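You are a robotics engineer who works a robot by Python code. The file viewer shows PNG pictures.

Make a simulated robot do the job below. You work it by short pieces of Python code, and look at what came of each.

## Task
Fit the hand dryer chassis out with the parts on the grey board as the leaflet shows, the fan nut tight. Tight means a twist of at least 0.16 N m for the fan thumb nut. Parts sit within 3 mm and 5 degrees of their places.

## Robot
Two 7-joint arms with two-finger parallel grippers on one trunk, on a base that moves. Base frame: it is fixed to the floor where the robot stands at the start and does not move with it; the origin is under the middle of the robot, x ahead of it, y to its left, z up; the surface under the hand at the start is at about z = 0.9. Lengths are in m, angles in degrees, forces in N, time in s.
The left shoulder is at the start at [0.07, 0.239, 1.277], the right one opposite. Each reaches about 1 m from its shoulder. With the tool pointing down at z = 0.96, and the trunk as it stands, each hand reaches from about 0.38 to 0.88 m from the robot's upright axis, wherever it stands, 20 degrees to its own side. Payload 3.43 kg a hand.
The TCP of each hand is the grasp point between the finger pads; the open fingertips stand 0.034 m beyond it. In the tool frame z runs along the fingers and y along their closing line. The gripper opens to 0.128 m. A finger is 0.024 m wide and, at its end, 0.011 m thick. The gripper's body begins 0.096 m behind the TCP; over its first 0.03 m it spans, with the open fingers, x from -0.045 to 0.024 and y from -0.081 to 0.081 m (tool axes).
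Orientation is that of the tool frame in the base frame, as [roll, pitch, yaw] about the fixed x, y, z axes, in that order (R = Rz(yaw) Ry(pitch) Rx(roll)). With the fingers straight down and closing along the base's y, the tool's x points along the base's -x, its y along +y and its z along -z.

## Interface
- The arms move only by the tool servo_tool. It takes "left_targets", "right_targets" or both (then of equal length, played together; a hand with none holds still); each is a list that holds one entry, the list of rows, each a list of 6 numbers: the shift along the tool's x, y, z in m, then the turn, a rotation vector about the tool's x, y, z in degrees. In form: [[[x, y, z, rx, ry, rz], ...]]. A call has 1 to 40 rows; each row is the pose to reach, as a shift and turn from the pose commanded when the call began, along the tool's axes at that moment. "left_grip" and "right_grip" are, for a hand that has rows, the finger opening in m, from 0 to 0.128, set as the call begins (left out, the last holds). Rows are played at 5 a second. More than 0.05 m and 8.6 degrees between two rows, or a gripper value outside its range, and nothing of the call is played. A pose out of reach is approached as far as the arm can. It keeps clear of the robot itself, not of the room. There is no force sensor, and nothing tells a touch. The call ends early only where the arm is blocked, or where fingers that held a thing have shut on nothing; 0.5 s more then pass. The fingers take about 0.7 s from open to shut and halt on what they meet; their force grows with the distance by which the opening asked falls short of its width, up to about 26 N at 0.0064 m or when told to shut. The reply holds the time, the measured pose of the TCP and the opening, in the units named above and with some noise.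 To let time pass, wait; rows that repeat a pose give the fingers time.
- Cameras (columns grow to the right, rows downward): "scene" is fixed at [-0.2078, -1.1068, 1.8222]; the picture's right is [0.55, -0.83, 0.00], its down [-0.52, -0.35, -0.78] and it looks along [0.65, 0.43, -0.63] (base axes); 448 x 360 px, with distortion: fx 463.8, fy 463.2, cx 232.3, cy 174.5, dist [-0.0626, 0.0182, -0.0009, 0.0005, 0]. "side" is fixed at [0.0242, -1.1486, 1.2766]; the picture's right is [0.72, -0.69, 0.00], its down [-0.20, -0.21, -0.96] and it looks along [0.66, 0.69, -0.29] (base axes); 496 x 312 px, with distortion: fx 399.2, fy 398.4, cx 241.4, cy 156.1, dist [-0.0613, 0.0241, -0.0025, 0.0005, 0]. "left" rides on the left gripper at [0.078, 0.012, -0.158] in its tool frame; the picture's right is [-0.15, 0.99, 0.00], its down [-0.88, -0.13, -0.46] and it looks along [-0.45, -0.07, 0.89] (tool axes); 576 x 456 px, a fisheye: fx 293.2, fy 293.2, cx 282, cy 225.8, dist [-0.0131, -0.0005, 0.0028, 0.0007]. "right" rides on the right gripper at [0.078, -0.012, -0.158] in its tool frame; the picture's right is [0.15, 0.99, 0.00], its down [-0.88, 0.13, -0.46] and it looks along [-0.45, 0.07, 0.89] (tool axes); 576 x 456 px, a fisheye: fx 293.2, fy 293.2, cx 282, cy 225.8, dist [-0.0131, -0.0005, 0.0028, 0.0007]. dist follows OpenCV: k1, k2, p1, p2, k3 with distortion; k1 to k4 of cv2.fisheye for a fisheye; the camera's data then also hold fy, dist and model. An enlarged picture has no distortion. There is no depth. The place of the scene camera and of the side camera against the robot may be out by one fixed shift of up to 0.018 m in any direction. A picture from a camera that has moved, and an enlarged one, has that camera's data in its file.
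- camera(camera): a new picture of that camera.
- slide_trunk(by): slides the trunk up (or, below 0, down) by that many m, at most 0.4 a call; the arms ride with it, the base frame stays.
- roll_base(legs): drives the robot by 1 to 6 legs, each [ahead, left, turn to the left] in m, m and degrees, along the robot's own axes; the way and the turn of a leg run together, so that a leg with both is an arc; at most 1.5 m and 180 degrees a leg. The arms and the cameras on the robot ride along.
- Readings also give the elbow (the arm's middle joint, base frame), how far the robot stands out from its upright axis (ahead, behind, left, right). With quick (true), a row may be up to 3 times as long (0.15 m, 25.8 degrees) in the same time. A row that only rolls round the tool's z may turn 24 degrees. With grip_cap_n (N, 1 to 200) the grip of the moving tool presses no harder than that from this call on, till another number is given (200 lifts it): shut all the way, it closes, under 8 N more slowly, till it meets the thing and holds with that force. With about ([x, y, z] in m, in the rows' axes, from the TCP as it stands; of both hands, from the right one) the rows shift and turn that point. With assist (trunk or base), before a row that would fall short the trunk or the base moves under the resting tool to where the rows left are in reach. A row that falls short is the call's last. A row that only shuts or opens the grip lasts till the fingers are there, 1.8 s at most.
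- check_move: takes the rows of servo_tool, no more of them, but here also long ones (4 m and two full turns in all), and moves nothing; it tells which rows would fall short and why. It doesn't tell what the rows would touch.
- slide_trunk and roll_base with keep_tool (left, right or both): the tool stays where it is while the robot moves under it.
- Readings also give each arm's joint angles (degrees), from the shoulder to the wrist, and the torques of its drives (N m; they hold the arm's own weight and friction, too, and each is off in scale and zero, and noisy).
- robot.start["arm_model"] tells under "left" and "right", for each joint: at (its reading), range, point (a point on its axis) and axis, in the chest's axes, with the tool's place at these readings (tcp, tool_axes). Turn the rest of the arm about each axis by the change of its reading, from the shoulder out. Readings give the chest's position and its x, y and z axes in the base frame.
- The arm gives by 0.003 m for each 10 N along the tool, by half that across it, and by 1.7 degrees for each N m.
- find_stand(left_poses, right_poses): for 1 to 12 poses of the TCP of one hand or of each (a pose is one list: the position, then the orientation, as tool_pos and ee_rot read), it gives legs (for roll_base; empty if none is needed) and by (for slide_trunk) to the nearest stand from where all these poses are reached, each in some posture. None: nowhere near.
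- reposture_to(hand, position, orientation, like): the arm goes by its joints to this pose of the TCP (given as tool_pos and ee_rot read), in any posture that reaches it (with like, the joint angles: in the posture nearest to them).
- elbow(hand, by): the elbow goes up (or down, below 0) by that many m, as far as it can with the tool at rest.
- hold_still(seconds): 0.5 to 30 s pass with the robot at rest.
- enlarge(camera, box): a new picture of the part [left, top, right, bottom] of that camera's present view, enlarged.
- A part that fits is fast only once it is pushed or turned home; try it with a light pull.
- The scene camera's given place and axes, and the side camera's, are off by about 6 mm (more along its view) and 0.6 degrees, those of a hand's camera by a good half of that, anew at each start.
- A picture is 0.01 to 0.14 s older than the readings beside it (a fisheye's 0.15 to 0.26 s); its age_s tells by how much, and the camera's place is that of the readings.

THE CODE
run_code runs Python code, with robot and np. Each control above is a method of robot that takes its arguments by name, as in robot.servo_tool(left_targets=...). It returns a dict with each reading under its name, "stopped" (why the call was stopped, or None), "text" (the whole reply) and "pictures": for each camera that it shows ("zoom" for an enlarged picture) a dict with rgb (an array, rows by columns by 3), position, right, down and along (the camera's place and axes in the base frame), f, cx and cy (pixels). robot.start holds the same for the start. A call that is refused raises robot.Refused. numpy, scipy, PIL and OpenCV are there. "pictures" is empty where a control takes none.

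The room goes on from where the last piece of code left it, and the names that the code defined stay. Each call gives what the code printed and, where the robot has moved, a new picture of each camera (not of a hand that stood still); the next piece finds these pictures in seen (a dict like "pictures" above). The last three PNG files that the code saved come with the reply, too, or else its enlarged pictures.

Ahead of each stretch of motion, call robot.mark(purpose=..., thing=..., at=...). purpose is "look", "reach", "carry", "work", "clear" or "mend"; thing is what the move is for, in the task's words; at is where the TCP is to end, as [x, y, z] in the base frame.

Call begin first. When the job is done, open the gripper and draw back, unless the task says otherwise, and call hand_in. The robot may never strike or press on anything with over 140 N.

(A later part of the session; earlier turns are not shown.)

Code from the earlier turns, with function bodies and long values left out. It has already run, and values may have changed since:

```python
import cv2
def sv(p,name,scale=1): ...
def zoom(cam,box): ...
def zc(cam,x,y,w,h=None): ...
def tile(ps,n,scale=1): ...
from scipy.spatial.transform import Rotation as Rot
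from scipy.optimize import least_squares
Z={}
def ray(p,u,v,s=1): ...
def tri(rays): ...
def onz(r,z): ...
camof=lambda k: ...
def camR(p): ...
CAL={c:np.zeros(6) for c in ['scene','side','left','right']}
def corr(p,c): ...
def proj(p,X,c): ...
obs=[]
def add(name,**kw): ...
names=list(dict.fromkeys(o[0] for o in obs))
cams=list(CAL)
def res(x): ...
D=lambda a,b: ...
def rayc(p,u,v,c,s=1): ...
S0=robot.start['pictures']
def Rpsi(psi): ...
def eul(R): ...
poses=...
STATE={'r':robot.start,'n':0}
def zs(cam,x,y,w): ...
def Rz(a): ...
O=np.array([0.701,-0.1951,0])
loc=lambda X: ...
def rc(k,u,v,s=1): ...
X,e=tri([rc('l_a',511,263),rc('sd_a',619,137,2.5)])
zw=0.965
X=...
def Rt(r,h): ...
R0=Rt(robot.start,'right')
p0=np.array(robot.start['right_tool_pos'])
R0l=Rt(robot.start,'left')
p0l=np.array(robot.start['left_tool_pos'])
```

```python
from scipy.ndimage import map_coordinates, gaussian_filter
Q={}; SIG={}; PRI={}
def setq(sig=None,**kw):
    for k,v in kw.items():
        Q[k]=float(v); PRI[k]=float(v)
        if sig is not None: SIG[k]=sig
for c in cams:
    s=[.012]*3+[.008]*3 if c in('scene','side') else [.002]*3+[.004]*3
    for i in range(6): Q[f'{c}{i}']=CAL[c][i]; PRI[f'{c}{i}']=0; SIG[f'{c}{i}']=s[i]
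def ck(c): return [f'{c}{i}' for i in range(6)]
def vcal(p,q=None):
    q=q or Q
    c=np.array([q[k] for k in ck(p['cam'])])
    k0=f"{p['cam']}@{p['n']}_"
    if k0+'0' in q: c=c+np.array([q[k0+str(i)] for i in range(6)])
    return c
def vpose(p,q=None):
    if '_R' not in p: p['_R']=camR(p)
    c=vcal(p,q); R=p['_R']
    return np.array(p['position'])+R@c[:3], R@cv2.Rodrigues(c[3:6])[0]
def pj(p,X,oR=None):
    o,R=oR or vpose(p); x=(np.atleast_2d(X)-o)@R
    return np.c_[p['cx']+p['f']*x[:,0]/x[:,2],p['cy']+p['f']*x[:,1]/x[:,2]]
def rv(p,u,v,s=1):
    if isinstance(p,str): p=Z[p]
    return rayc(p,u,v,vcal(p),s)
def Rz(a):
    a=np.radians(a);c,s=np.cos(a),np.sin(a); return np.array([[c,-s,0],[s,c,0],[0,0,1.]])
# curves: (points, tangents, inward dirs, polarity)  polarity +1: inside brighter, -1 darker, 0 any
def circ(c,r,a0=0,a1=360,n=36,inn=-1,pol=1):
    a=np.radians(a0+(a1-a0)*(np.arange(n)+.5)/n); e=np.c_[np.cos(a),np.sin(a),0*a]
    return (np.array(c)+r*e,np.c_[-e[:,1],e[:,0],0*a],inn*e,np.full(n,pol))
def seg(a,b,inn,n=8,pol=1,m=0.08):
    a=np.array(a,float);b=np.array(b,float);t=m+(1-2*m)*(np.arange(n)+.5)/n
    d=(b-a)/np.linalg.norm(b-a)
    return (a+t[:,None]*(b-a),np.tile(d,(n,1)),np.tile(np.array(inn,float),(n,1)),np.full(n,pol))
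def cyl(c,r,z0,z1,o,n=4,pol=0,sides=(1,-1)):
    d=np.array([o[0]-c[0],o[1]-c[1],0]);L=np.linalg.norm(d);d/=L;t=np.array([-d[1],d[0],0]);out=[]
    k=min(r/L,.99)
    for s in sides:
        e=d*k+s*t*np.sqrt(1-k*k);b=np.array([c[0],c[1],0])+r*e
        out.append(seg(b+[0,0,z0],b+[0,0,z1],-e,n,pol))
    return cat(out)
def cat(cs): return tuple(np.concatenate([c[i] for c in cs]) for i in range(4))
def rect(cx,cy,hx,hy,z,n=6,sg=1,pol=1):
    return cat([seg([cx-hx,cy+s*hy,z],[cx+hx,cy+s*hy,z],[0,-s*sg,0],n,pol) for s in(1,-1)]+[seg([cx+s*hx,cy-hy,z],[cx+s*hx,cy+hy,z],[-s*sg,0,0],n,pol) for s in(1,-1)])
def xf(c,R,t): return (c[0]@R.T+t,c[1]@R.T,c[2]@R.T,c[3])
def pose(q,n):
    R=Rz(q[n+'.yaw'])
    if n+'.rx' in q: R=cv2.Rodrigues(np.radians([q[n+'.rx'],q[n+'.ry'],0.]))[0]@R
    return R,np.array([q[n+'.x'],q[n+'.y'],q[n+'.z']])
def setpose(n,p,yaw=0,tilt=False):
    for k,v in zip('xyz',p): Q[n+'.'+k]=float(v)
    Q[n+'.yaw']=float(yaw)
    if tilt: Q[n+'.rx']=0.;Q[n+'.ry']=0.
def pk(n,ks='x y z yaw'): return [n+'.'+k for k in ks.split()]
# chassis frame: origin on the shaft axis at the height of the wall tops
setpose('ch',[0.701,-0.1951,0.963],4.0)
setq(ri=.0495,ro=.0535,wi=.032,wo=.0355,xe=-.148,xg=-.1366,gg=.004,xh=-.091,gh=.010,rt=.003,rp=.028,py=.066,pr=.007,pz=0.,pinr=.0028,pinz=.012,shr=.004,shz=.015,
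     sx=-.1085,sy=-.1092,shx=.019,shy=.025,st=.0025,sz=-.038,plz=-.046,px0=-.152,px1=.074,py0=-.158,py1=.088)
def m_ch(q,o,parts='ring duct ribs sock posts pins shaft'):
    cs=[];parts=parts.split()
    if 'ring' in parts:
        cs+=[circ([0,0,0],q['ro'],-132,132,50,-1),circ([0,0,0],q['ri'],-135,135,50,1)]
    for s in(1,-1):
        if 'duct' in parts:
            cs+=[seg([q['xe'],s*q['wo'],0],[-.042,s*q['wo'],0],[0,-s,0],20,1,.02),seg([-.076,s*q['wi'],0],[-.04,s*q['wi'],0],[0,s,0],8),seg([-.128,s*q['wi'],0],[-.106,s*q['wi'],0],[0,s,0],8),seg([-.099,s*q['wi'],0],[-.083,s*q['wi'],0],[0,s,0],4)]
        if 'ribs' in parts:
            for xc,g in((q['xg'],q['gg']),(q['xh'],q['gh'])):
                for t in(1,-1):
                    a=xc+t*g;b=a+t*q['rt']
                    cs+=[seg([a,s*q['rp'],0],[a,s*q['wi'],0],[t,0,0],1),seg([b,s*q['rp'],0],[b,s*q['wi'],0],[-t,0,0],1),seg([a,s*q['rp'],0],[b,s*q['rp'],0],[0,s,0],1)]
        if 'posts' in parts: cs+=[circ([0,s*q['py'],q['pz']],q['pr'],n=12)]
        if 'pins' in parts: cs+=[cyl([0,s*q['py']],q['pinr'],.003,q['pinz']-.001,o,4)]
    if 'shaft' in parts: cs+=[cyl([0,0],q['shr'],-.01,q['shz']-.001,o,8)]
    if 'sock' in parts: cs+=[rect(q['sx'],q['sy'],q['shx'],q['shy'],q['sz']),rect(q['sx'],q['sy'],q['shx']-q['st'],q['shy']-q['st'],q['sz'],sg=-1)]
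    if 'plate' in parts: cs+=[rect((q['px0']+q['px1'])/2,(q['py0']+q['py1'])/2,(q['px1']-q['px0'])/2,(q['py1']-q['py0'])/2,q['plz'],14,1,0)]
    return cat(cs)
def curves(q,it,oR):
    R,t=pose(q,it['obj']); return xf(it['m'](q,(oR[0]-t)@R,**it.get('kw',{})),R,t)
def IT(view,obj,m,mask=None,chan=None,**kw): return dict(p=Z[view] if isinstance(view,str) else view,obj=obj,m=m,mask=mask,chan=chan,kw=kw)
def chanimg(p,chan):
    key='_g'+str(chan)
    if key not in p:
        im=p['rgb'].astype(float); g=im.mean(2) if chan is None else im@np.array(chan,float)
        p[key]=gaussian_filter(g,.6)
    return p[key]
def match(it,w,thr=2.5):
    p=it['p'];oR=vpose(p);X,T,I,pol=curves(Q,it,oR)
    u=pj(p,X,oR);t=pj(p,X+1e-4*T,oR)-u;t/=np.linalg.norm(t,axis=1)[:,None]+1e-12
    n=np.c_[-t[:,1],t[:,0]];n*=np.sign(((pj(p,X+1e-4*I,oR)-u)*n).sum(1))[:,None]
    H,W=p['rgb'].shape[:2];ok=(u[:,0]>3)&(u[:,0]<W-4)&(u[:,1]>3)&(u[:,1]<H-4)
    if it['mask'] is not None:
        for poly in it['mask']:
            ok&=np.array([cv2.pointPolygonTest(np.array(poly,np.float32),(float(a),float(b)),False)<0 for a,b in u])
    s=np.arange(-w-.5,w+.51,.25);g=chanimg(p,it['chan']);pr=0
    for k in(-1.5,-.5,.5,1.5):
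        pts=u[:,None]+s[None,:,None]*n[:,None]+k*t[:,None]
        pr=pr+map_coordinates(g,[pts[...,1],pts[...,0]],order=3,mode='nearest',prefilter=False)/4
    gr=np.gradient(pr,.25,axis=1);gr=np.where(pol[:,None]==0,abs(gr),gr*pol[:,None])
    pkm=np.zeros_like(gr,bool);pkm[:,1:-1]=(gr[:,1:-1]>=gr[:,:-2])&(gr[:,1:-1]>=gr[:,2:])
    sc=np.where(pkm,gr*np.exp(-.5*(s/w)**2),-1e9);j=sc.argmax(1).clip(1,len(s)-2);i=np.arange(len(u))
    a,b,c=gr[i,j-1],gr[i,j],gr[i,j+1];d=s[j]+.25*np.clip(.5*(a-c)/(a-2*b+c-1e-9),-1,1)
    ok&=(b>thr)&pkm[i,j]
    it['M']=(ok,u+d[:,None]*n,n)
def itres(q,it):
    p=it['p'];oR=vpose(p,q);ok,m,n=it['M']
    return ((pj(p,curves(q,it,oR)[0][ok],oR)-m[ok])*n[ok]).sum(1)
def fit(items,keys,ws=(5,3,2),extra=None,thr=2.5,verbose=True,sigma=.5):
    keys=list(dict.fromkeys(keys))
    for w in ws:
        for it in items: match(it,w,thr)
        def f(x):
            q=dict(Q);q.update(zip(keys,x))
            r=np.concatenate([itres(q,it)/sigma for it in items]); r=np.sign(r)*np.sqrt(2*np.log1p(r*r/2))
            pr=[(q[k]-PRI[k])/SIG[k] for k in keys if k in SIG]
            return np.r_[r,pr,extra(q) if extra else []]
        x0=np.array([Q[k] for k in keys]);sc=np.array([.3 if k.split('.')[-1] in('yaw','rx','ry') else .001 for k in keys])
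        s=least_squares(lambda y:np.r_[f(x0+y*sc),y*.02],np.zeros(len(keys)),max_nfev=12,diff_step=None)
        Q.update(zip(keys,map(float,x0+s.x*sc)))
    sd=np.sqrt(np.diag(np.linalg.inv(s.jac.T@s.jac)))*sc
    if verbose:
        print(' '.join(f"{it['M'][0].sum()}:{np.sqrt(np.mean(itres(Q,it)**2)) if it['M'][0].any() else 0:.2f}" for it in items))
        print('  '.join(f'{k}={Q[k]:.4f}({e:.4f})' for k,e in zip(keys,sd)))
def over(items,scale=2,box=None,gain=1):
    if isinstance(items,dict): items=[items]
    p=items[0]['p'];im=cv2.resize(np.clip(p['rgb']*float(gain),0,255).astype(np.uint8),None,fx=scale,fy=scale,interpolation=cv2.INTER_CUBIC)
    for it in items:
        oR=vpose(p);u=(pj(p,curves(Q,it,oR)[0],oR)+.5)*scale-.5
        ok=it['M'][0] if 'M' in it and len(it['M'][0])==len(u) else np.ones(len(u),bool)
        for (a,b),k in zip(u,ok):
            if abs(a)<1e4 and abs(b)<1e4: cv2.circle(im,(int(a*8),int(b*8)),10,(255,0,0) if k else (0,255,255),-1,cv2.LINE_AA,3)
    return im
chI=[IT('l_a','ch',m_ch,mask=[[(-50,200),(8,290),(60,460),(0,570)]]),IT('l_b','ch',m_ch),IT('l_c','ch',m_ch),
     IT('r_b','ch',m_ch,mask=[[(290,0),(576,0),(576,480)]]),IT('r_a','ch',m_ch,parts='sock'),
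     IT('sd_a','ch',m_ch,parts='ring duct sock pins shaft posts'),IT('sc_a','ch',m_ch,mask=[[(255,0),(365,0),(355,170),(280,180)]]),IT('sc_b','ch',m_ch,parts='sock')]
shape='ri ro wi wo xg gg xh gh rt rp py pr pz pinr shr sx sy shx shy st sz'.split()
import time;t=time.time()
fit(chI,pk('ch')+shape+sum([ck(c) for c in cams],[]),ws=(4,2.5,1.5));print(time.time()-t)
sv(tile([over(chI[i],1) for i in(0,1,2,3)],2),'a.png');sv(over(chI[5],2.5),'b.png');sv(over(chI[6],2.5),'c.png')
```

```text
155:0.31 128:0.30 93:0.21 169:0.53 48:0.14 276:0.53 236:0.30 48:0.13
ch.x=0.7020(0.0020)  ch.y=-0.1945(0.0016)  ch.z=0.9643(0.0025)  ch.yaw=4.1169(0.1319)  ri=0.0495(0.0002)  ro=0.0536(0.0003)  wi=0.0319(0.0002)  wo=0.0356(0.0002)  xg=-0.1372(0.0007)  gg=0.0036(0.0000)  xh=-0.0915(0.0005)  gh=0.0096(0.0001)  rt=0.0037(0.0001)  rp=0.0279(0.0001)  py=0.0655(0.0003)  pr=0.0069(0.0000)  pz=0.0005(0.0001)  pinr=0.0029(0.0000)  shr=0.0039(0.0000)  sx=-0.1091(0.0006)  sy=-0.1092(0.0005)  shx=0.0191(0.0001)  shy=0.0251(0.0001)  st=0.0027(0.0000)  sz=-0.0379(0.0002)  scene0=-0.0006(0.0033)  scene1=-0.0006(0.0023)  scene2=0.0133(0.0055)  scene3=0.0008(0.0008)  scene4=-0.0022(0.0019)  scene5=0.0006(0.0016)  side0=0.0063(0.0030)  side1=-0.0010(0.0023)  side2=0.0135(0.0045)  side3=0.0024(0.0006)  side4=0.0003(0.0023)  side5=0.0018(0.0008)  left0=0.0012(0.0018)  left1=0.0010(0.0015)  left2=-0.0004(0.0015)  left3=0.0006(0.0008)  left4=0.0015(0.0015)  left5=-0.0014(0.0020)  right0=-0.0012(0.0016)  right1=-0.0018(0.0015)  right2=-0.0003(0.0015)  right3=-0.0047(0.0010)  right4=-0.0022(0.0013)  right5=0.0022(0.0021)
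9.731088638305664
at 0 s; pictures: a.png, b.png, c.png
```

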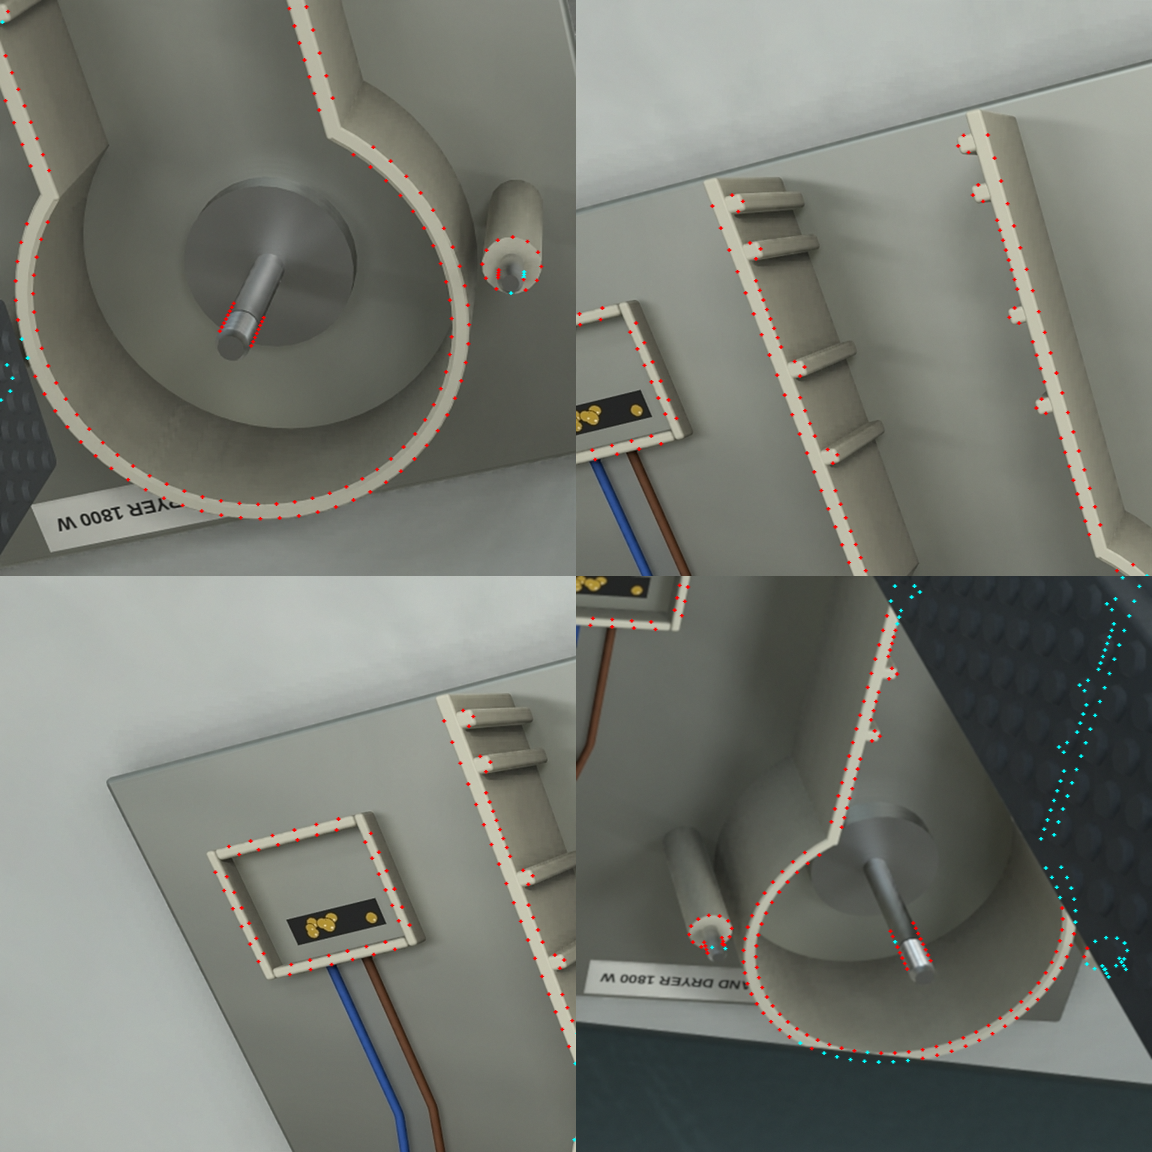

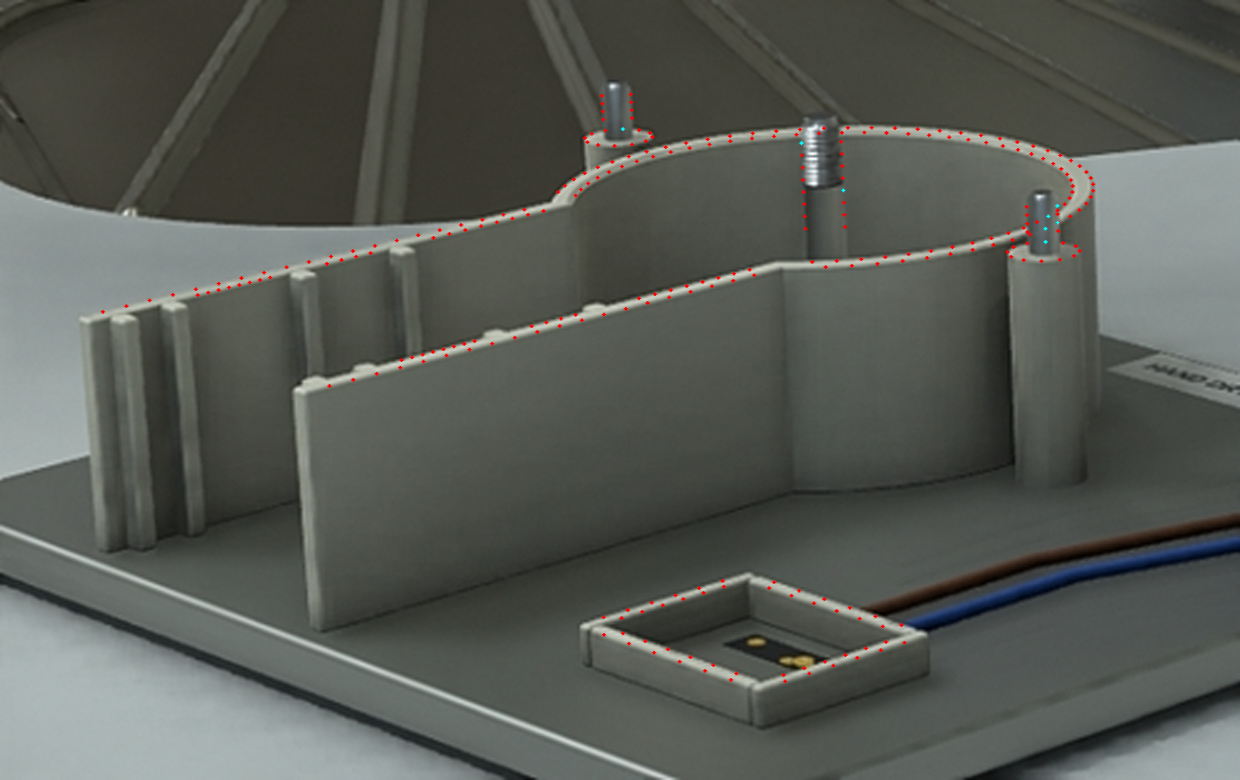

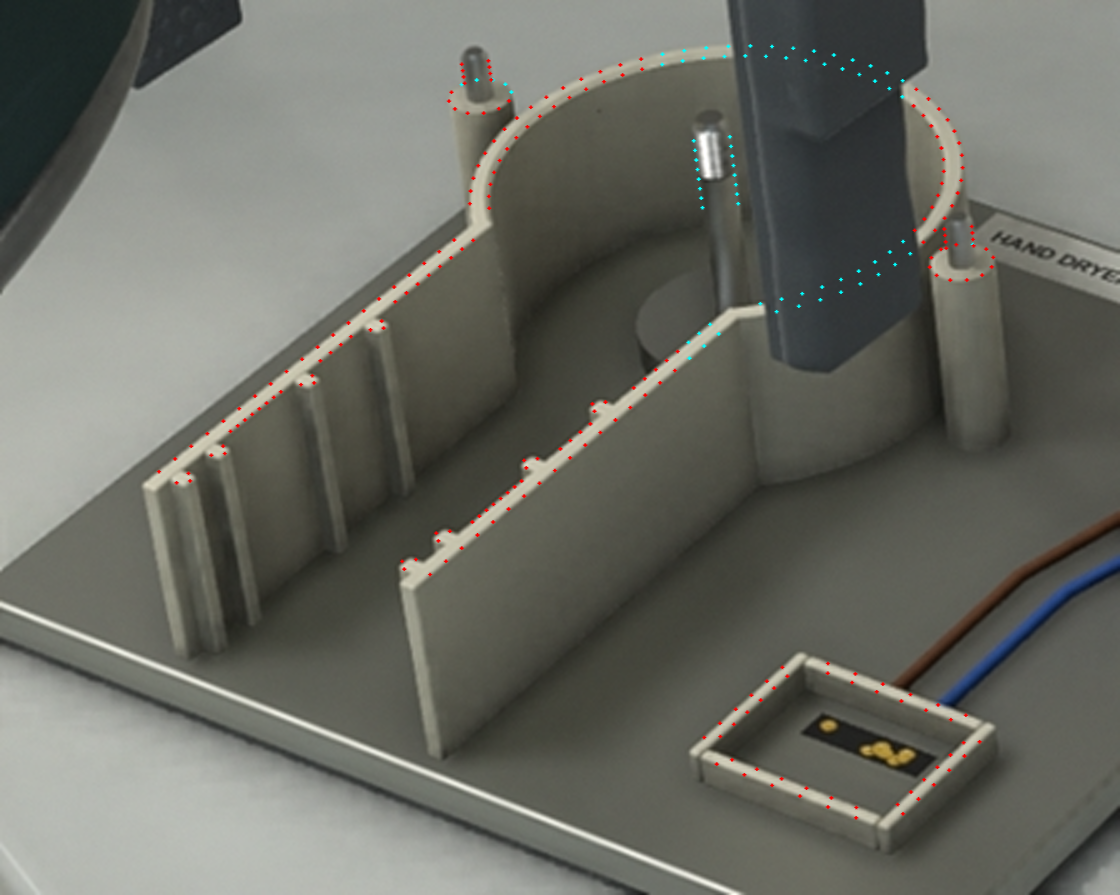

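```python
Z['sc_p1']=zs('scene',298,265,74);Z['sc_p2']=zs('scene',325,248,74);Z['sc_p3']=zs('scene',288,226,74);Z['sc_p4']=zs('scene',248,226,74)
Z['sd_p1']=zs('side',308,268,82);Z['sd_p2']=zs('side',362,248,82);Z['sd_p3']=zs('side',312,230,82);Z['sd_p4']=zs('side',256,221,82)
Z['r_p1']=zs('right',86,160,70);Z['r_p2']=zs('right',74,205,70)
setq(hubr=.0105,holr=.0045,fro=.0425,fri=.033,frz=-.006,fh=.040, nr=.012,nhr=.004,nh=.011, Hx=.0085,Hy=.031,Hh=.058, Gx=.0027,Gy=.031,Gh=.058, Sx=.0155,Sy=.0215,Sh=.026,
     cro=.023,cri=.019,cR=.054,cz=-.014,cey=.066,cer=.009,ceh=.0035,cez=-.014,ct=.003, Fo=.027,Fi=.024,Fh=.018)
def near(o,c,r,half=75,n=16,inn=-1,pol=0):
    a=np.degrees(np.arctan2(o[1]-c[1],o[0]-c[0]));return circ(c,r,a-half,a+half,n,inn,pol)
def m_fan(q,o,parts='hub rim bot'):
    cs=[]
    if 'hub' in parts: cs+=[circ([0,0,0],q['hubr'],n=20),circ([0,0,0],q['holr'],n=12,inn=1)]
    if 'rim' in parts: cs+=[circ([0,0,q['frz']],q['fro'],n=48),circ([0,0,q['frz']],q['fri'],n=40,inn=1)]
    if 'bot' in parts: cs+=[near(o,[0,0,-q['fh']],q['fro'],70,24,pol=1)]
    return cat(cs)
def m_nut(q,o,parts='top hole side'):
    cs=[]
    if 'top' in parts: cs+=[circ([0,0,0],q['nr'],n=32)]
    if 'hole' in parts: cs+=[circ([0,0,0],q['nhr'],n=16,inn=1)]
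    if 'side' in parts: cs+=[cyl([0,0],q['nr'],-q['nh'],0,o,4,1)]
    if 'bot' in parts: cs+=[near(o,[0,0,-q['nh']],q['nr'],70,12,pol=1)]
    return cat(cs)
def m_box(q,o,k='H',parts='top vert',pol=0,vr=(0,1)):
    hx,hy,h=q[k+'x'],q[k+'y'],q[k+'h'];cs=[]
    if 'top' in parts:
        for s in(1,-1): cs+=[seg([s*hx,-hy,0],[s*hx,hy,0],[-s,0,0],14,pol,.04),seg([-hx,s*hy,0],[hx,s*hy,0],[0,-s,0],{'H':5,'G':2,'S':9}[k],pol,.15)]
    if 'vert' in parts:
        cn=[np.array([a*hx,b*hy]) for a in(1,-1) for b in(1,-1)];d=-o[:2]/np.linalg.norm(o[:2])
        ang=[np.arctan2(d[0]*(c-o[:2])[1]-d[1]*(c-o[:2])[0],d@(c-o[:2])) for c in cn]
        for j,s in((np.argmax(ang),1),(np.argmin(ang),-1)):
            cs+=[seg([*cn[j],-h*vr[0]],[*cn[j],-h*vr[1]],[s*d[1],-s*d[0],0],12,pol)]
    if 'bot' in parts:
        sx,sy=np.sign(o[0]),np.sign(o[1])
        cs+=[seg([sx*hx,-hy,-h],[sx*hx,hy,-h],[-sx,0,0],12,pol),seg([-hx,sy*hy,-h],[hx,sy*hy,-h],[0,-sy,0],{'H':5,'G':2,'S':9}[k],pol,.15)]
    return cat(cs)
def m_cov(q,o,parts='col disc ears'):
    cs=[]
    if 'col' in parts: cs+=[circ([0,0,0],q['cro'],n=30,pol=1),circ([0,0,0],q['cri'],n=30,inn=1)]
    a=np.degrees(np.arctan2(o[1],o[0]))
    if 'disc' in parts: cs+=[circ([0,0,q['cz']],q['cR'],a+90,a+270,30,-1,-1),circ([0,0,q['cz']-q['ct']],q['cR'],a-80,a+80,26,-1,-1)]
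    if 'ears' in parts:
        for s in(1,-1): cs+=[circ([0,s*q['cey'],q['cez']],q['cer'],a+90,a+270,8,-1,-1),circ([0,s*q['cey'],q['cz']-q['ct']],q['cer'],a-80,a+80,8,-1,-1)]
    return cat(cs)
def m_fil(q,o,parts='top side bot'):
    cs=[]
    if 'top' in parts: cs+=[circ([0,0,0],q['Fo'],n=36),circ([0,0,0],q['Fi'],n=36,inn=1)]
    if 'side' in parts: cs+=[cyl([0,0],q['Fo'],-q['Fh'],0,o,5,1)]
    if 'bot' in parts: cs+=[near(o,[0,0,-q['Fh']],q['Fo'],70,18,pol=1)]
    return cat(cs)
BLUE=(-1,0,1);YEL=(.5,.5,-1);ORG=(1,0,-1);GRN=(-1,1,0)
def t3(n): return tri([rv(k,u,v) for nn,k,u,v in obs if nn==n])[0]
# joint fit with the picked points first
pn=[n for n in names if n in 'hub nut ear1 ear2 filt h1 h2 h3 h4 g1 g3 y2 y3 y4 t1 t2 t3'.split()]
for n in pn:
    for i,v in enumerate(t3(n)): Q[f'P{n}_{i}']=v
PT=lambda n,q=Q:np.array([q[f'P{n}_{i}'] for i in range(3)])
def ptres(q): return np.concatenate([(pj(Z[k],PT(n,q),vpose(Z[k],q))[0]-[u,v])/.7 for n,k,u,v in obs if n in pn])
allc=sum([ck(c) for c in cams],[])
fit(chI,pk('ch')+allc+[f'P{n}_{i}' for n in pn for i in range(3)],ws=(1.5,),extra=ptres,verbose=False)
setpose('fan',PT('hub'));setpose('nut',PT('nut'));setpose('hea',(PT('h1')+PT('h3'))/2,-25);setpose('gri',(PT('g1')+PT('g3'))/2,-24.8)
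setpose('sen',(PT('y2')+PT('y4'))/2,-20.3);setpose('cov',(PT('ear1')+PT('ear2'))/2+[0,0,.014],-95.7);setpose('fil',PT('filt'))
pI={'fan':[IT(k,'fan',m_fan,chan=BLUE) for k in('sc_p1','sd_p1','r_p1')],
 'nut':[IT(k,'nut',m_nut,chan=YEL,parts='top hole side bot') for k in('sc_p4','sd_p4','r_f1')],
 'hea':[IT(k,'hea',m_box,chan=ORG,k='H',pol=1,parts='top vert bot') for k in('sc_p2','sd_p2','r_p2')],
 'gri':[IT(k,'gri',m_box,k='G') for k in('sc_p2','sd_p2','r_p2')],
 'sen':[IT(k,'sen',m_box,chan=YEL,k='S',pol=1,parts='top vert bot') for k in('sc_p2','sd_p2','r_p2')],
 'cov':[IT(k,'cov',m_cov) for k in('sc_p3','sd_p3')],
 'fil':[IT(k,'fil',m_fil,chan=GRN) for k in('sc_p4','sd_p4','r_f1')]}
pK={'fan':pk('fan','x y z')+'hubr holr fro fri frz fh'.split(),'nut':pk('nut','x y z')+['nr','nhr','nh'],'hea':pk('hea')+['Hx','Hy','Hh'],'gri':pk('gri')+['Gx','Gy'],'sen':pk('sen')+['Sx','Sy','Sh'],
    'cov':pk('cov')+'cro cri cR cz cey cer cez ct'.split(),'fil':pk('fil','x y z')+['Fo','Fi','Fh']}
for n in pI: fit(pI[n],pK[n],ws=(4,3,2,1.5),thr=1.5)
sv(tile([over([pI['fan'][i]],1.3) for i in(0,1)]+[over([pI[n][i] for n in('hea','gri','sen')],1.3) for i in(0,1)],2),'a.png')
sv(tile([over([pI['cov'][i]],1.3,gain=1.6) for i in(0,1)]+[over([pI[n][i] for n in('nut','fil')],1.3,gain=1.6) for i in(0,1)],2),'b.png')
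```

```text
132:0.79 141:0.60 141:0.65
fan.x=0.4842(0.0000)  fan.y=-0.8202(0.0000)  fan.z=0.9540(0.0000)  hubr=0.0108(0.0000)  holr=0.0044(0.0000)  fro=0.0446(0.0000)  fri=0.0357(0.0000)  frz=-0.0100(0.0000)  fh=0.0389(0.0001)
66:0.56 67:0.58 66:0.69
nut.x=0.5212(0.0000)  nut.y=-0.6757(0.0000)  nut.z=0.9267(0.0000)  nr=0.0129(0.0000)  nhr=0.0042(0.0000)  nh=0.0090(0.0001)
69:0.71 58:0.39 61:0.66
hea.x=0.6160(0.0000)  hea.y=-0.8761(0.0000)  hea.z=0.9735(0.0000)  hea.yaw=-25.1776(0.0902)  Hx=0.0090(0.0000)  Hy=0.0308(0.0000)  Hh=0.0587(0.0001)
55:0.69 48:0.38 54:0.49
gri.x=0.5441(0.0000)  gri.y=-0.8424(0.0000)  gri.z=0.9736(0.0000)  gri.yaw=-25.0442(0.0601)  Gx=0.0029(0.0000)  Gy=0.0309(0.0000)
64:0.40 64:0.64 49:0.80
sen.x=0.5752(0.0000)  sen.y=-0.8647(0.0000)  sen.z=0.9419(0.0000)  sen.yaw=-20.5556(0.1663)  Sx=0.0155(0.0000)  Sy=0.0217(0.0000)  Sh=0.0268(0.0001)
77:0.41 77:0.56
cov.x=0.6232(0.0001)  cov.y=-0.7339(0.0001)  cov.z=0.9344(0.0001)  cov.yaw=-95.8346(0.0480)  cro=0.0248(0.0001)  cri=0.0208(0.0000)  cR=0.0532(0.0002)  cz=-0.0151(0.0001)  cey=0.0655(0.0001)  cer=0.0092(0.0001)  cez=-0.0158(0.0001)  ct=0.0043(0.0002)
96:0.48 97:0.36 61:0.52
fil.x=0.5947(0.0000)  fil.y=-0.5989(0.0000)  fil.z=0.9340(0.0000)  Fo=0.0287(0.0000)  Fi=0.0252(0.0000)  Fh=0.0191(0.0001)
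at 0 s; pictures: a.png, b.png
```

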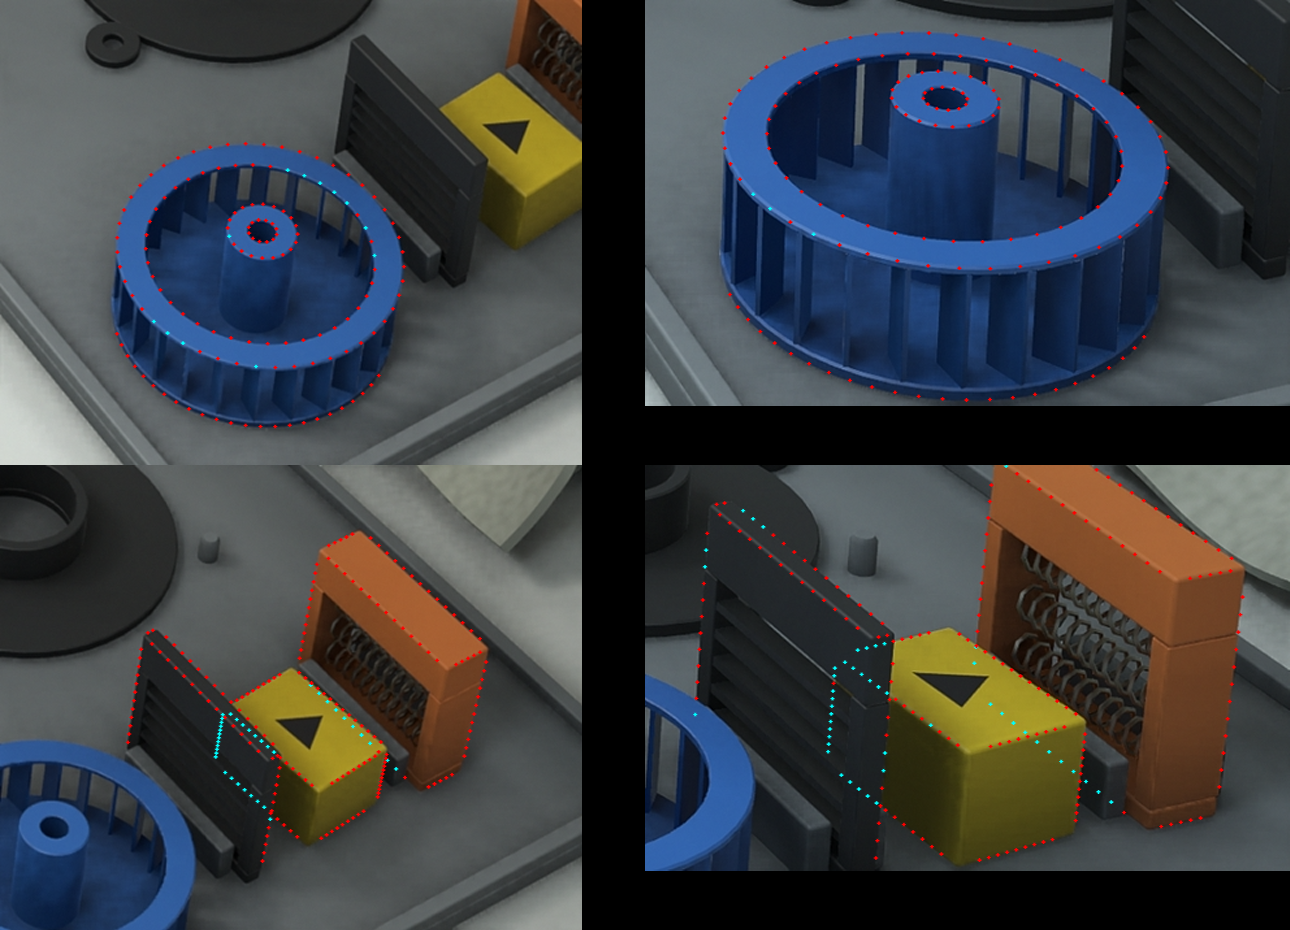

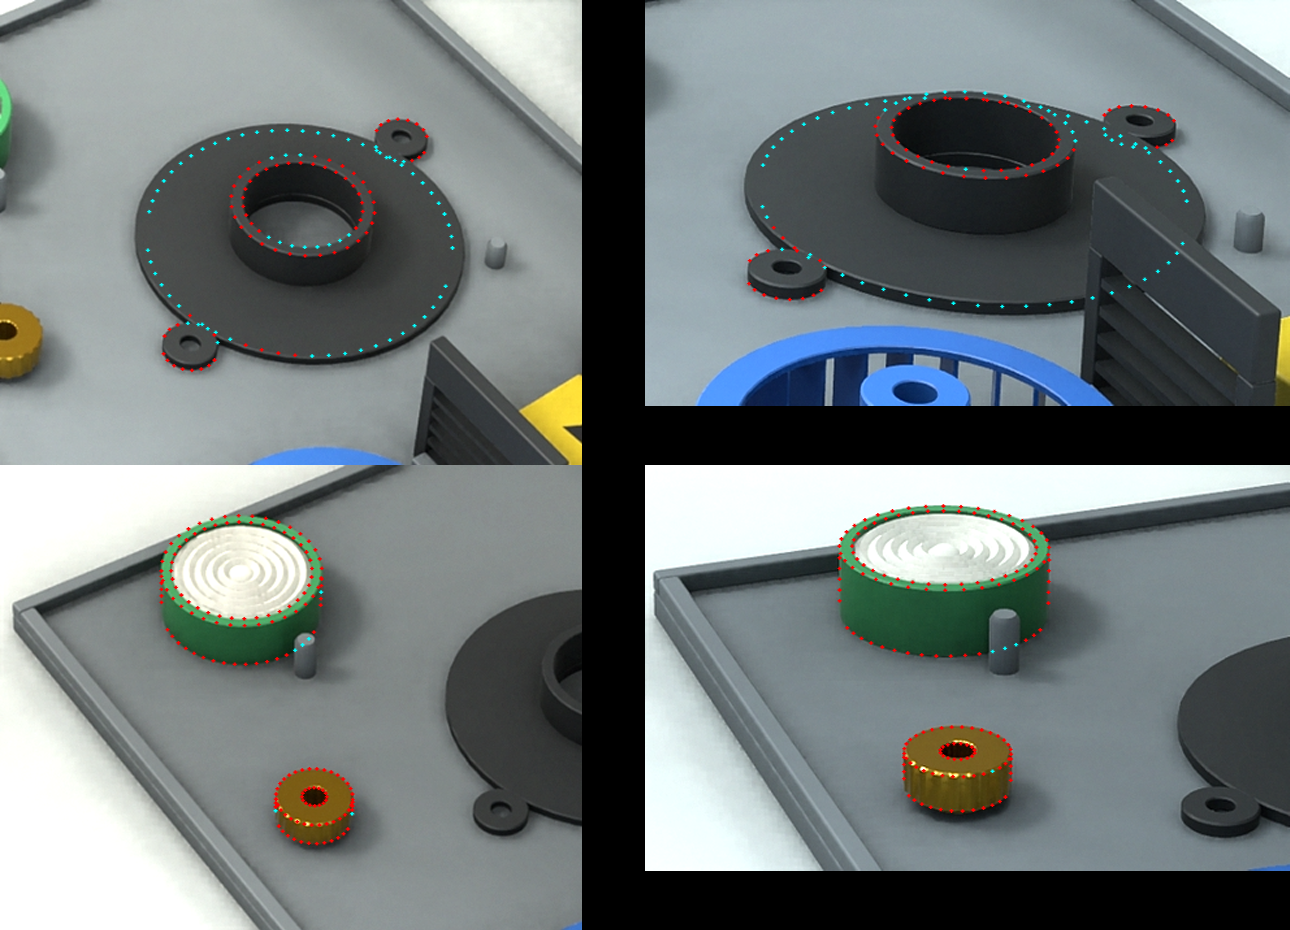

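```python
Q['cR']=.0575;Q['ct']=.003;Q['cz']=-.016
fit(pI['cov'],pK['cov'],ws=(5,3,2,1.5),thr=1.5)
t=time.time()
fit(chI+sum(pI.values(),[]),pk('ch')+allc+[k for n in pK for k in pK[n] if '.' in k],ws=(1.5,),thr=1.5);print(time.time()-t)
print('peg1',tri([rv('sc_parts2',283,325,2.3),rv('sd_parts2',295,282,2.3)]),'peg2',tri([rv('sc_parts',518,62,2.3),rv('sd_parts',633,163,2.3)]))
AM=robot.start['arm_model']
def fk(h,qd):
    m=AM[h];R=np.eye(3);t=np.zeros(3);pts=[]
    for i in range(7):
        a=np.array(m['axis'][i]);a=a/np.linalg.norm(a);p=np.array(m['point'][i]);pts.append(R@p+t)
        Ri=cv2.Rodrigues(a*np.radians(qd[i]-m['at'][i]))[0];t=t+R@(p-Ri@p);R=R@Ri
    return R@np.array(m['tcp'])+t,R@np.array(m['tool_axes']).T,np.array(pts)
def ik(h,p,R,q0,chest):
    rg=np.array(AM[h]['range']);q0=np.clip(q0,rg[:,0]+.1,rg[:,1]-.1)
    def f(x):
        a,B,_=fk(h,x);return np.r_[(a+chest-p)*1000,Rot.from_matrix(B.T@R).as_rotvec()*300,(x-q0)*.02]
    s=least_squares(f,q0,bounds=(rg[:,0],rg[:,1]));return s.x,np.linalg.norm(s.fun[:6]),fk(h,s.x)[2][3]+chest
chest=np.array([0.02,-0.225,1.276])
q=np.array(AM['right']['at'])
for p,psi in [((.425,-.66,1.25),0),((.484,-.82,1.1),-60),((.484,-.82,.97),-86),((.616,-.876,.99),-115),((.616,-.876,1.08),-115),((.62,-.5,1.08),-100),((.70,-.195,1.06),-86),((.70,-.195,.99),-86),((.70,-.195,.99),0),((.565,-.205,.99),-86)]:
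    q,e,el=ik('right',np.array(p),Rpsi(psi),q,chest);print(p,psi,q.round(0),round(e,2),el)
# left hand parking pose, camera looking at the chassis from the left
CAMT={'left':np.array([.078,.012,-.158]),'right':np.array([.078,-.012,-.158])}
def Rlook(az,down): return Rz(az)@Rot.from_euler('y',-(90-down),degrees=True).as_matrix()@Rpsi(0)
RcL=R0l.T@camR(Z['l_a'])
def fish(x):
    th=np.arctan2(np.hypot(x[0],x[1]),x[2]);return np.array([282,225.8])+293.2*th*x[:2]/np.hypot(x[0],x[1])
for az,dn in [(-55,30),(-30,40),(-20,45),(-15,35)]:
    R=Rlook(az,dn);C=np.array([.45,.09,1.12]);p=C-R@CAMT['left']
    ql=np.array(AM['left']['at'])
    for s in np.linspace(0,1,8): ql,e,el=ik('left',p0l*(1-s)+p*s,Rlook(az*s,90+(dn-90)*s),ql,chest)
    print(az,dn,p,ql.round(0),round(e,2),el,[fish((np.array(X)-C)@R@RcL).round(0) for X in [(.7,-.195,.98),(.7,-.195,1.05),(.565,-.205,.97),(.6,-.31,.925),(.7,-.13,.98)]])
```

```text
123:0.34 112:0.44
cov.x=0.6233(0.0001)  cov.y=-0.7339(0.0000)  cov.z=0.9343(0.0001)  cov.yaw=-95.8338(0.0464)  cro=0.0249(0.0001)  cri=0.0208(0.0000)  cR=0.0573(0.0001)  cz=-0.0157(0.0001)  cey=0.0655(0.0001)  cer=0.0092(0.0001)  cez=-0.0158(0.0001)  ct=0.0036(0.0001)
156:0.32 128:0.30 93:0.21 171:0.55 48:0.22 277:0.54 237:0.32 48:0.18 134:0.57 141:0.60 139:0.52 66:0.45 67:0.56 66:0.62 69:0.39 58:0.40 61:0.25 55:0.29 48:0.38 54:0.22 64:0.33 65:0.65 49:0.35 123:0.32 112:0.41 96:0.32 97:0.34 61:0.28
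ch.x=0.7016(0.0014)  ch.y=-0.1946(0.0015)  ch.z=0.9635(0.0014)  ch.yaw=4.1044(0.1298)  scene0=-0.0011(0.0026)  scene1=-0.0021(0.0015)  scene2=0.0129(0.0015)  scene3=-0.0007(0.0003)  scene4=-0.0019(0.0018)  scene5=0.0001(0.0014)  side0=0.0057(0.0024)  side1=0.0001(0.0014)  side2=0.0133(0.0015)  side3=0.0025(0.0003)  side4=0.0006(0.0022)  side5=0.0024(0.0007)  left0=0.0011(0.0014)  left1=0.0004(0.0015)  left2=0.0001(0.0014)  left3=0.0006(0.0005)  left4=0.0014(0.0011)  left5=-0.0012(0.0020)  right0=-0.0012(0.0014)  right1=-0.0011(0.0014)  right2=-0.0008(0.0014)  right3=-0.0021(0.0005)  right4=-0.0025(0.0011)  right5=0.0020(0.0020)  fan.x=0.4837(0.0018)  fan.y=-0.8203(0.0014)  fan.z=0.9538(0.0014)  nut.x=0.5207(0.0016)  nut.y=-0.6757(0.0014)  nut.z=0.9265(0.0014)  hea.x=0.6155(0.0019)  hea.y=-0.8762(0.0015)  hea.z=0.9732(0.0014)  hea.yaw=-25.1146(0.1467)  gri.x=0.5434(0.0019)  gri.y=-0.8426(0.0014)  gri.z=0.9734(0.0014)  gri.yaw=-25.0449(0.1398)  sen.x=0.5749(0.0019)  sen.y=-0.8648(0.0014)  sen.z=0.9416(0.0014)  sen.yaw=-20.3499(0.1936)  cov.x=0.6231(0.0017)  cov.y=-0.7339(0.0015)  cov.z=0.9339(0.0014)  cov.yaw=-95.8734(0.1375)  fil.x=0.5942(0.0015)  fil.y=-0.5989(0.0014)  fil.z=0.9337(0.0014)
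5.919934511184692
peg1 (array([ 0.5801, -0.6347,  0.9299]), array([0., 0.])) peg2 (array([ 0.6536, -0.7947,  0.9235]), array([0., 0.]))
(0.425, -0.66, 1.25) 0 [  -6.  117.   22.  120.  -59.   88. -144.] 0.0 [ 0.1368 -0.837   1.4798]
(0.484, -0.82, 1.1) -60 [ -16.  109.    6.  102.  -73.   76. -107.] 0.0 [ 0.1567 -0.8642  1.4093]
(0.484, -0.82, 0.97) -86 [-36. 109.   7. 101. -78.  58. -79.] 0.01 [ 0.1962 -0.8643  1.3781]
(0.616, -0.876, 0.99) -115 [-61. 124.  23.  67. -54.  61. -73.] 0.01 [ 0.32   -0.808   1.3749]
(0.616, -0.876, 1.08) -115 [-51. 125.  21.  67. -55.  70. -73.] 0.0 [ 0.3005 -0.8066  1.4161]
(0.62, -0.5, 1.08) -100 [-51. 147.  34. 102. -60.  57. -37.] 0.01 [ 0.3902 -0.6791  1.4878]
(0.7, -0.195, 1.06) -86 [-66. 147.  63. 107. -76.  54. -27.] 179.02 [ 0.4335 -0.6702  1.418 ]
(0.7, -0.195, 0.99) -86 [-66. 147.  56. 109. -79.  46. -26.] 199.08 [ 0.4339 -0.6719  1.4144]
(0.7, -0.195, 0.99) 0 [ -66.  147.   56.  109.  -79.   46. -112.] 199.03 [ 0.4339 -0.6719  1.4144]
(0.565, -0.205, 0.99) -86 [-66. 147.  58. 121. -83.  49. -13.] 151.05 [ 0.4339 -0.6716  1.4151]
-55 30 [ 0.541  -0.0609  1.1085] [  73.   69.  -80.  137. -118.   33. -157.] 0.01 [0.2646 0.4048 1.2281] [array([320., 132.]), array([328., 181.]), array([222., 118.]), array([219., 123.]), array([353., 113.])]
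-30 40 [ 0.5922 -0.006   1.0782] [  76.   65.  -82.  136. -135.   55. -128.] 0.0 [0.2925 0.3907 1.229 ] [array([207., 195.]), array([210., 246.]), array([114., 167.]), array([110., 171.]), array([242., 180.])]
-20 45 [0.6027 0.0216 1.0634] [  78.   63.  -84.  134. -135.   64. -120.] 0.0 [0.3031 0.3852 1.2327] [array([163., 219.]), array([162., 271.]), array([ 73., 182.]), array([ 68., 186.]), array([198., 206.])]
-15 35 [0.6151 0.0333 1.0933] [  77.   65.  -84.  137. -148.   63. -111.] 0.0 [0.2907 0.3921 1.2319] [array([131., 173.]), array([131., 226.]), array([ 39., 140.]), array([ 35., 145.]), array([167., 159.])]
at 0 s; pictures: none, as the robot has not moved
```

```python
for seed in ([100,65,-90,100,-90,80,-80],[85,60,-75,100,-90,80,-80]):
    q=np.array(seed,float)
    for p,psi in [((.484,-.82,1.08),-86),((.484,-.82,.97),-86),((.616,-.876,.99),-115),((.616,-.876,1.08),-115),((.62,-.5,1.08),-100),((.70,-.195,1.06),-86),((.70,-.195,.99),-86),((.70,-.195,.99),0),((.565,-.205,.99),-86),((.52,-.676,.955),-45)]:
        q,e,el=ik('right',np.array(p),Rpsi(psi),q,chest);print(p,psi,q.round(0),round(e,2),el)
    print()
```

```text
(0.484, -0.82, 1.08) -86 [ 98.  85. -93. 102. -88.  95. -77.] 0.0 [ 0.1535 -0.8857  1.2862]
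(0.484, -0.82, 0.97) -86 [  89.   84. -100.  101.  -92.   79.  -77.] 0.0 [ 0.1585 -0.885   1.271 ]
(0.616, -0.876, 0.99) -115 [ 89.  67. -98.  67. -87.  82. -65.] 0.01 [ 0.2824 -0.8434  1.2715]
(0.616, -0.876, 1.08) -115 [ 98.  67. -96.  68. -87.  92. -65.] 0.0 [ 0.2796 -0.8441  1.3017]
(0.62, -0.5, 1.08) -100 [ 97.  47. -95. 102. -85.  89. -26.] 0.01 [ 0.3973 -0.7545  1.3169]
(0.7, -0.195, 1.06) -86 [ 94.   6. -94.  69. -85.  88. -32.] 0.01 [ 0.5139 -0.4773  1.3054]
(0.7, -0.195, 0.99) -86 [ 89.   6. -97.  68. -88.  83. -32.] 0.0 [ 0.5148 -0.4752  1.2654]
(0.7, -0.195, 0.99) 0 [  88.    6.  -96.   68.  -89.   83. -118.] 0.01 [ 0.5147 -0.4755  1.2637]
(0.565, -0.205, 0.99) -86 [ 88.  14. -95. 100. -93.  84.  -8.] 0.02 [ 0.5082 -0.5366  1.2607]
(0.52, -0.676, 0.955) -45 [  87.   72. -100.  111.  -96.   78.  -95.] 0.01 [ 0.2457 -0.8601  1.2636]

(0.484, -0.82, 1.08) -86 [ 84.  85. -77. 102. -89.  96. -77.] 0.0 [ 0.1544 -0.8857  1.2778]
(0.484, -0.82, 0.97) -86 [ 74.  85. -84. 101. -93.  81. -77.] 0.0 [ 0.1568 -0.885   1.2618]
(0.616, -0.876, 0.99) -115 [ 80.  67. -83.  67. -93.  87. -65.] 0.01 [ 0.28   -0.8436  1.2478]
(0.616, -0.876, 1.08) -115 [ 88.  67. -81.  68. -93.  97. -65.] 0.0 [ 0.2814 -0.844   1.278 ]
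(0.62, -0.5, 1.08) -100 [ 88.  47. -82. 102. -90.  97. -25.] 0.01 [ 0.4005 -0.7538  1.2737]
(0.7, -0.195, 1.06) -86 [ 89.   6. -85.  69. -93.  94. -32.] 0.01 [ 0.5148 -0.477   1.2718]
(0.7, -0.195, 0.99) -86 [ 84.   6. -87.  68. -96.  90. -32.] 0.0 [ 0.5125 -0.4764  1.2322]
(0.7, -0.195, 0.99) 0 [  85.    6.  -89.   68.  -95.   88. -118.] 0.01 [ 0.5132 -0.4767  1.239 ]
(0.565, -0.205, 0.99) -86 [ 80.  14. -85. 100. -99.  94.  -9.] 0.01 [ 0.5024 -0.5367  1.2054]
(0.52, -0.676, 0.955) -45 [ 76.  73. -86. 111. -97.  82. -96.] 0.01 [ 0.2409 -0.8605  1.2408]
at 0 s; pictures: none, as the robot has not moved
```

```python
from scipy.spatial.transform import Slerp
from scipy.ndimage import gaussian_filter1d
LOG=[robot.start]
def upd(r,show='right'):
    STATE['r']=r;STATE['n']+=1;LOG.append(r)
    if r['stopped']: print('STOPPED',r['stopped']);print(r['text'])
    for h in show.split(): print(f"[{STATE['n']}] t={r['clock']}",h,r[h+'_tool_pos'],r[h+'_ee_rot'],'w',r[h+'_grip_width'],'q',r[h+'_joint angles'],'tau',r[h+'_joint torques'])
    return r
def meas(h): r=STATE['r'];return np.array(r[h+'_tool_pos'],float),Rt(r,h)
CMD={}
def rows_for(h,poses):
    p0,R0=CMD[h]
    return [[float(x) for x in np.r_[(p-p0)@R0,Rot.from_matrix(R0.T@R).as_rotvec(degrees=True)]] for p,R in poses]
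def play(h,poses,grip=None,**kw):
    a={h+'_targets':[rows_for(h,poses)]}
    if grip is not None:a[h+'_grip']=float(grip)
    r=robot.servo_tool(**a,**kw);upd(r,h)
    CMD[h]=meas(h) if r['stopped'] else poses[-1]
    return r
def check(h,poses): print(robot.check_move(**{h+'_targets':[rows_for(h,poses)]})['text'])
def timing(W,step,astep,blend=.04,acc=.5,nmin=1):
    # W: rows of [x,y,z,angles...]; corners rounded, eased at both ends
    W=np.array(W,float);pts=[W[0]]
    for i in range(1,len(W)):
        if i<len(W)-1:
            a,b,c=W[i-1],W[i],W[i+1];la=np.linalg.norm((b-a)[:3])+1e-9;lc=np.linalg.norm((c-b)[:3])+1e-9
            A=b+(a-b)*min(.5,blend/la);C=b+(c-b)*min(.5,blend/lc)
            pts+=[(1-t)**2*A+2*t*(1-t)*b+t*t*C for t in np.linspace(0,1,15)]
        else: pts.append(W[i])
    pts=np.array(pts);d=np.diff(pts,axis=0)
    s=np.r_[0,np.cumsum(np.maximum(np.linalg.norm(d[:,:3],axis=1)/step,np.linalg.norm(d[:,3:],axis=1)/astep)+1e-9)]
    n=nmin
    while True:
        k=np.arange(n);v=np.minimum(1,np.minimum(k+1,n-k)*acc)
        if v.sum()>=s[-1]:break
        n+=1
    u=np.cumsum(v)/v.sum()*s[-1]
    return np.array([np.interp(u,s,pts[:,j]) for j in range(pts.shape[1])]).T
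robot.mark(purpose='reach',thing='fan wheel',at=[0.425,-0.66,1.25])
r=upd(robot.roll_base(legs=[[0.015,-0.22,0]],keep_tool='left'),'left right');print(r['text'])
CMD['left']=meas('left')
R=Rlook(-20,40);pl=np.array([.48,.14,1.13])-R@CAMT['left']
W=timing([[*CMD['left'][0],0,90],[*pl,-20,40]],.04,7,acc=.34)
posesL=[(w[:3],Rlook(w[3],w[4])) for w in W];print(len(W),pl);check('left',posesL)
```

```text
[1] t=5.0 left [0.6496, -0.1093, 1.1569] [179.8, 0.0, -180.0] w 0.1283 q [96.2, 25.7, -81.1, 90.7, -84.3, 101.4, -114.1] tau [28.39, -1.59, 8.41, -2.02, -0.05, -0.06, 0.3]
[1] t=5.0 right [0.4252, -0.6587, 1.2526] [179.9, -0.1, -179.9] w 0.1281 q [-4.8, 116.8, 21.5, 120.1, -59.2, 89.2, -143.8] tau [11.47, 14.74, 7.73, -1.03, 0.03, -0.12, 0.18]
clock: 5.0
left_tool_pos: [0.6496, -0.1093, 1.1569]
left_ee_rot: [179.8, 0.0, -180.0]
left_grip_width: 0.1283
left_joint angles: [96.2, 25.7, -81.1, 90.7, -84.3, 101.4, -114.1]
left_joint torques: [28.39, -1.59, 8.41, -2.02, -0.05, -0.06, 0.3]
left_elbow: [0.4792, 0.18, 1.3257]
right_tool_pos: [0.4252, -0.6587, 1.2526]
right_ee_rot: [179.9, -0.1, -179.9]
right_grip_width: 0.1281
right_joint angles: [-4.8, 116.8, 21.5, 120.1, -59.2, 89.2, -143.8]
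right_joint torques: [11.47, 14.74, 7.73, -1.03, 0.03, -0.12, 0.18]
right_elbow: [0.1319, -0.8328, 1.4789]
trunk travel left (down, up): [-0.757, 0.183]
robot x, y, heading: [0.014, -0.2139, -0.0]
stands out: [0.687, 0.299, 0.47, 0.706]
chest position: [0.0186, -0.2189, 1.2771]
chest axes: [[1.0, 0.0001, -0.0032], [-0.0001, 1.0, 0.0012], [0.0032, -0.0012, 1.0]]
10 [0.6367 0.0702 1.0882]
every row is in reach
at 5 s; pictures: scene, right, left, side
```

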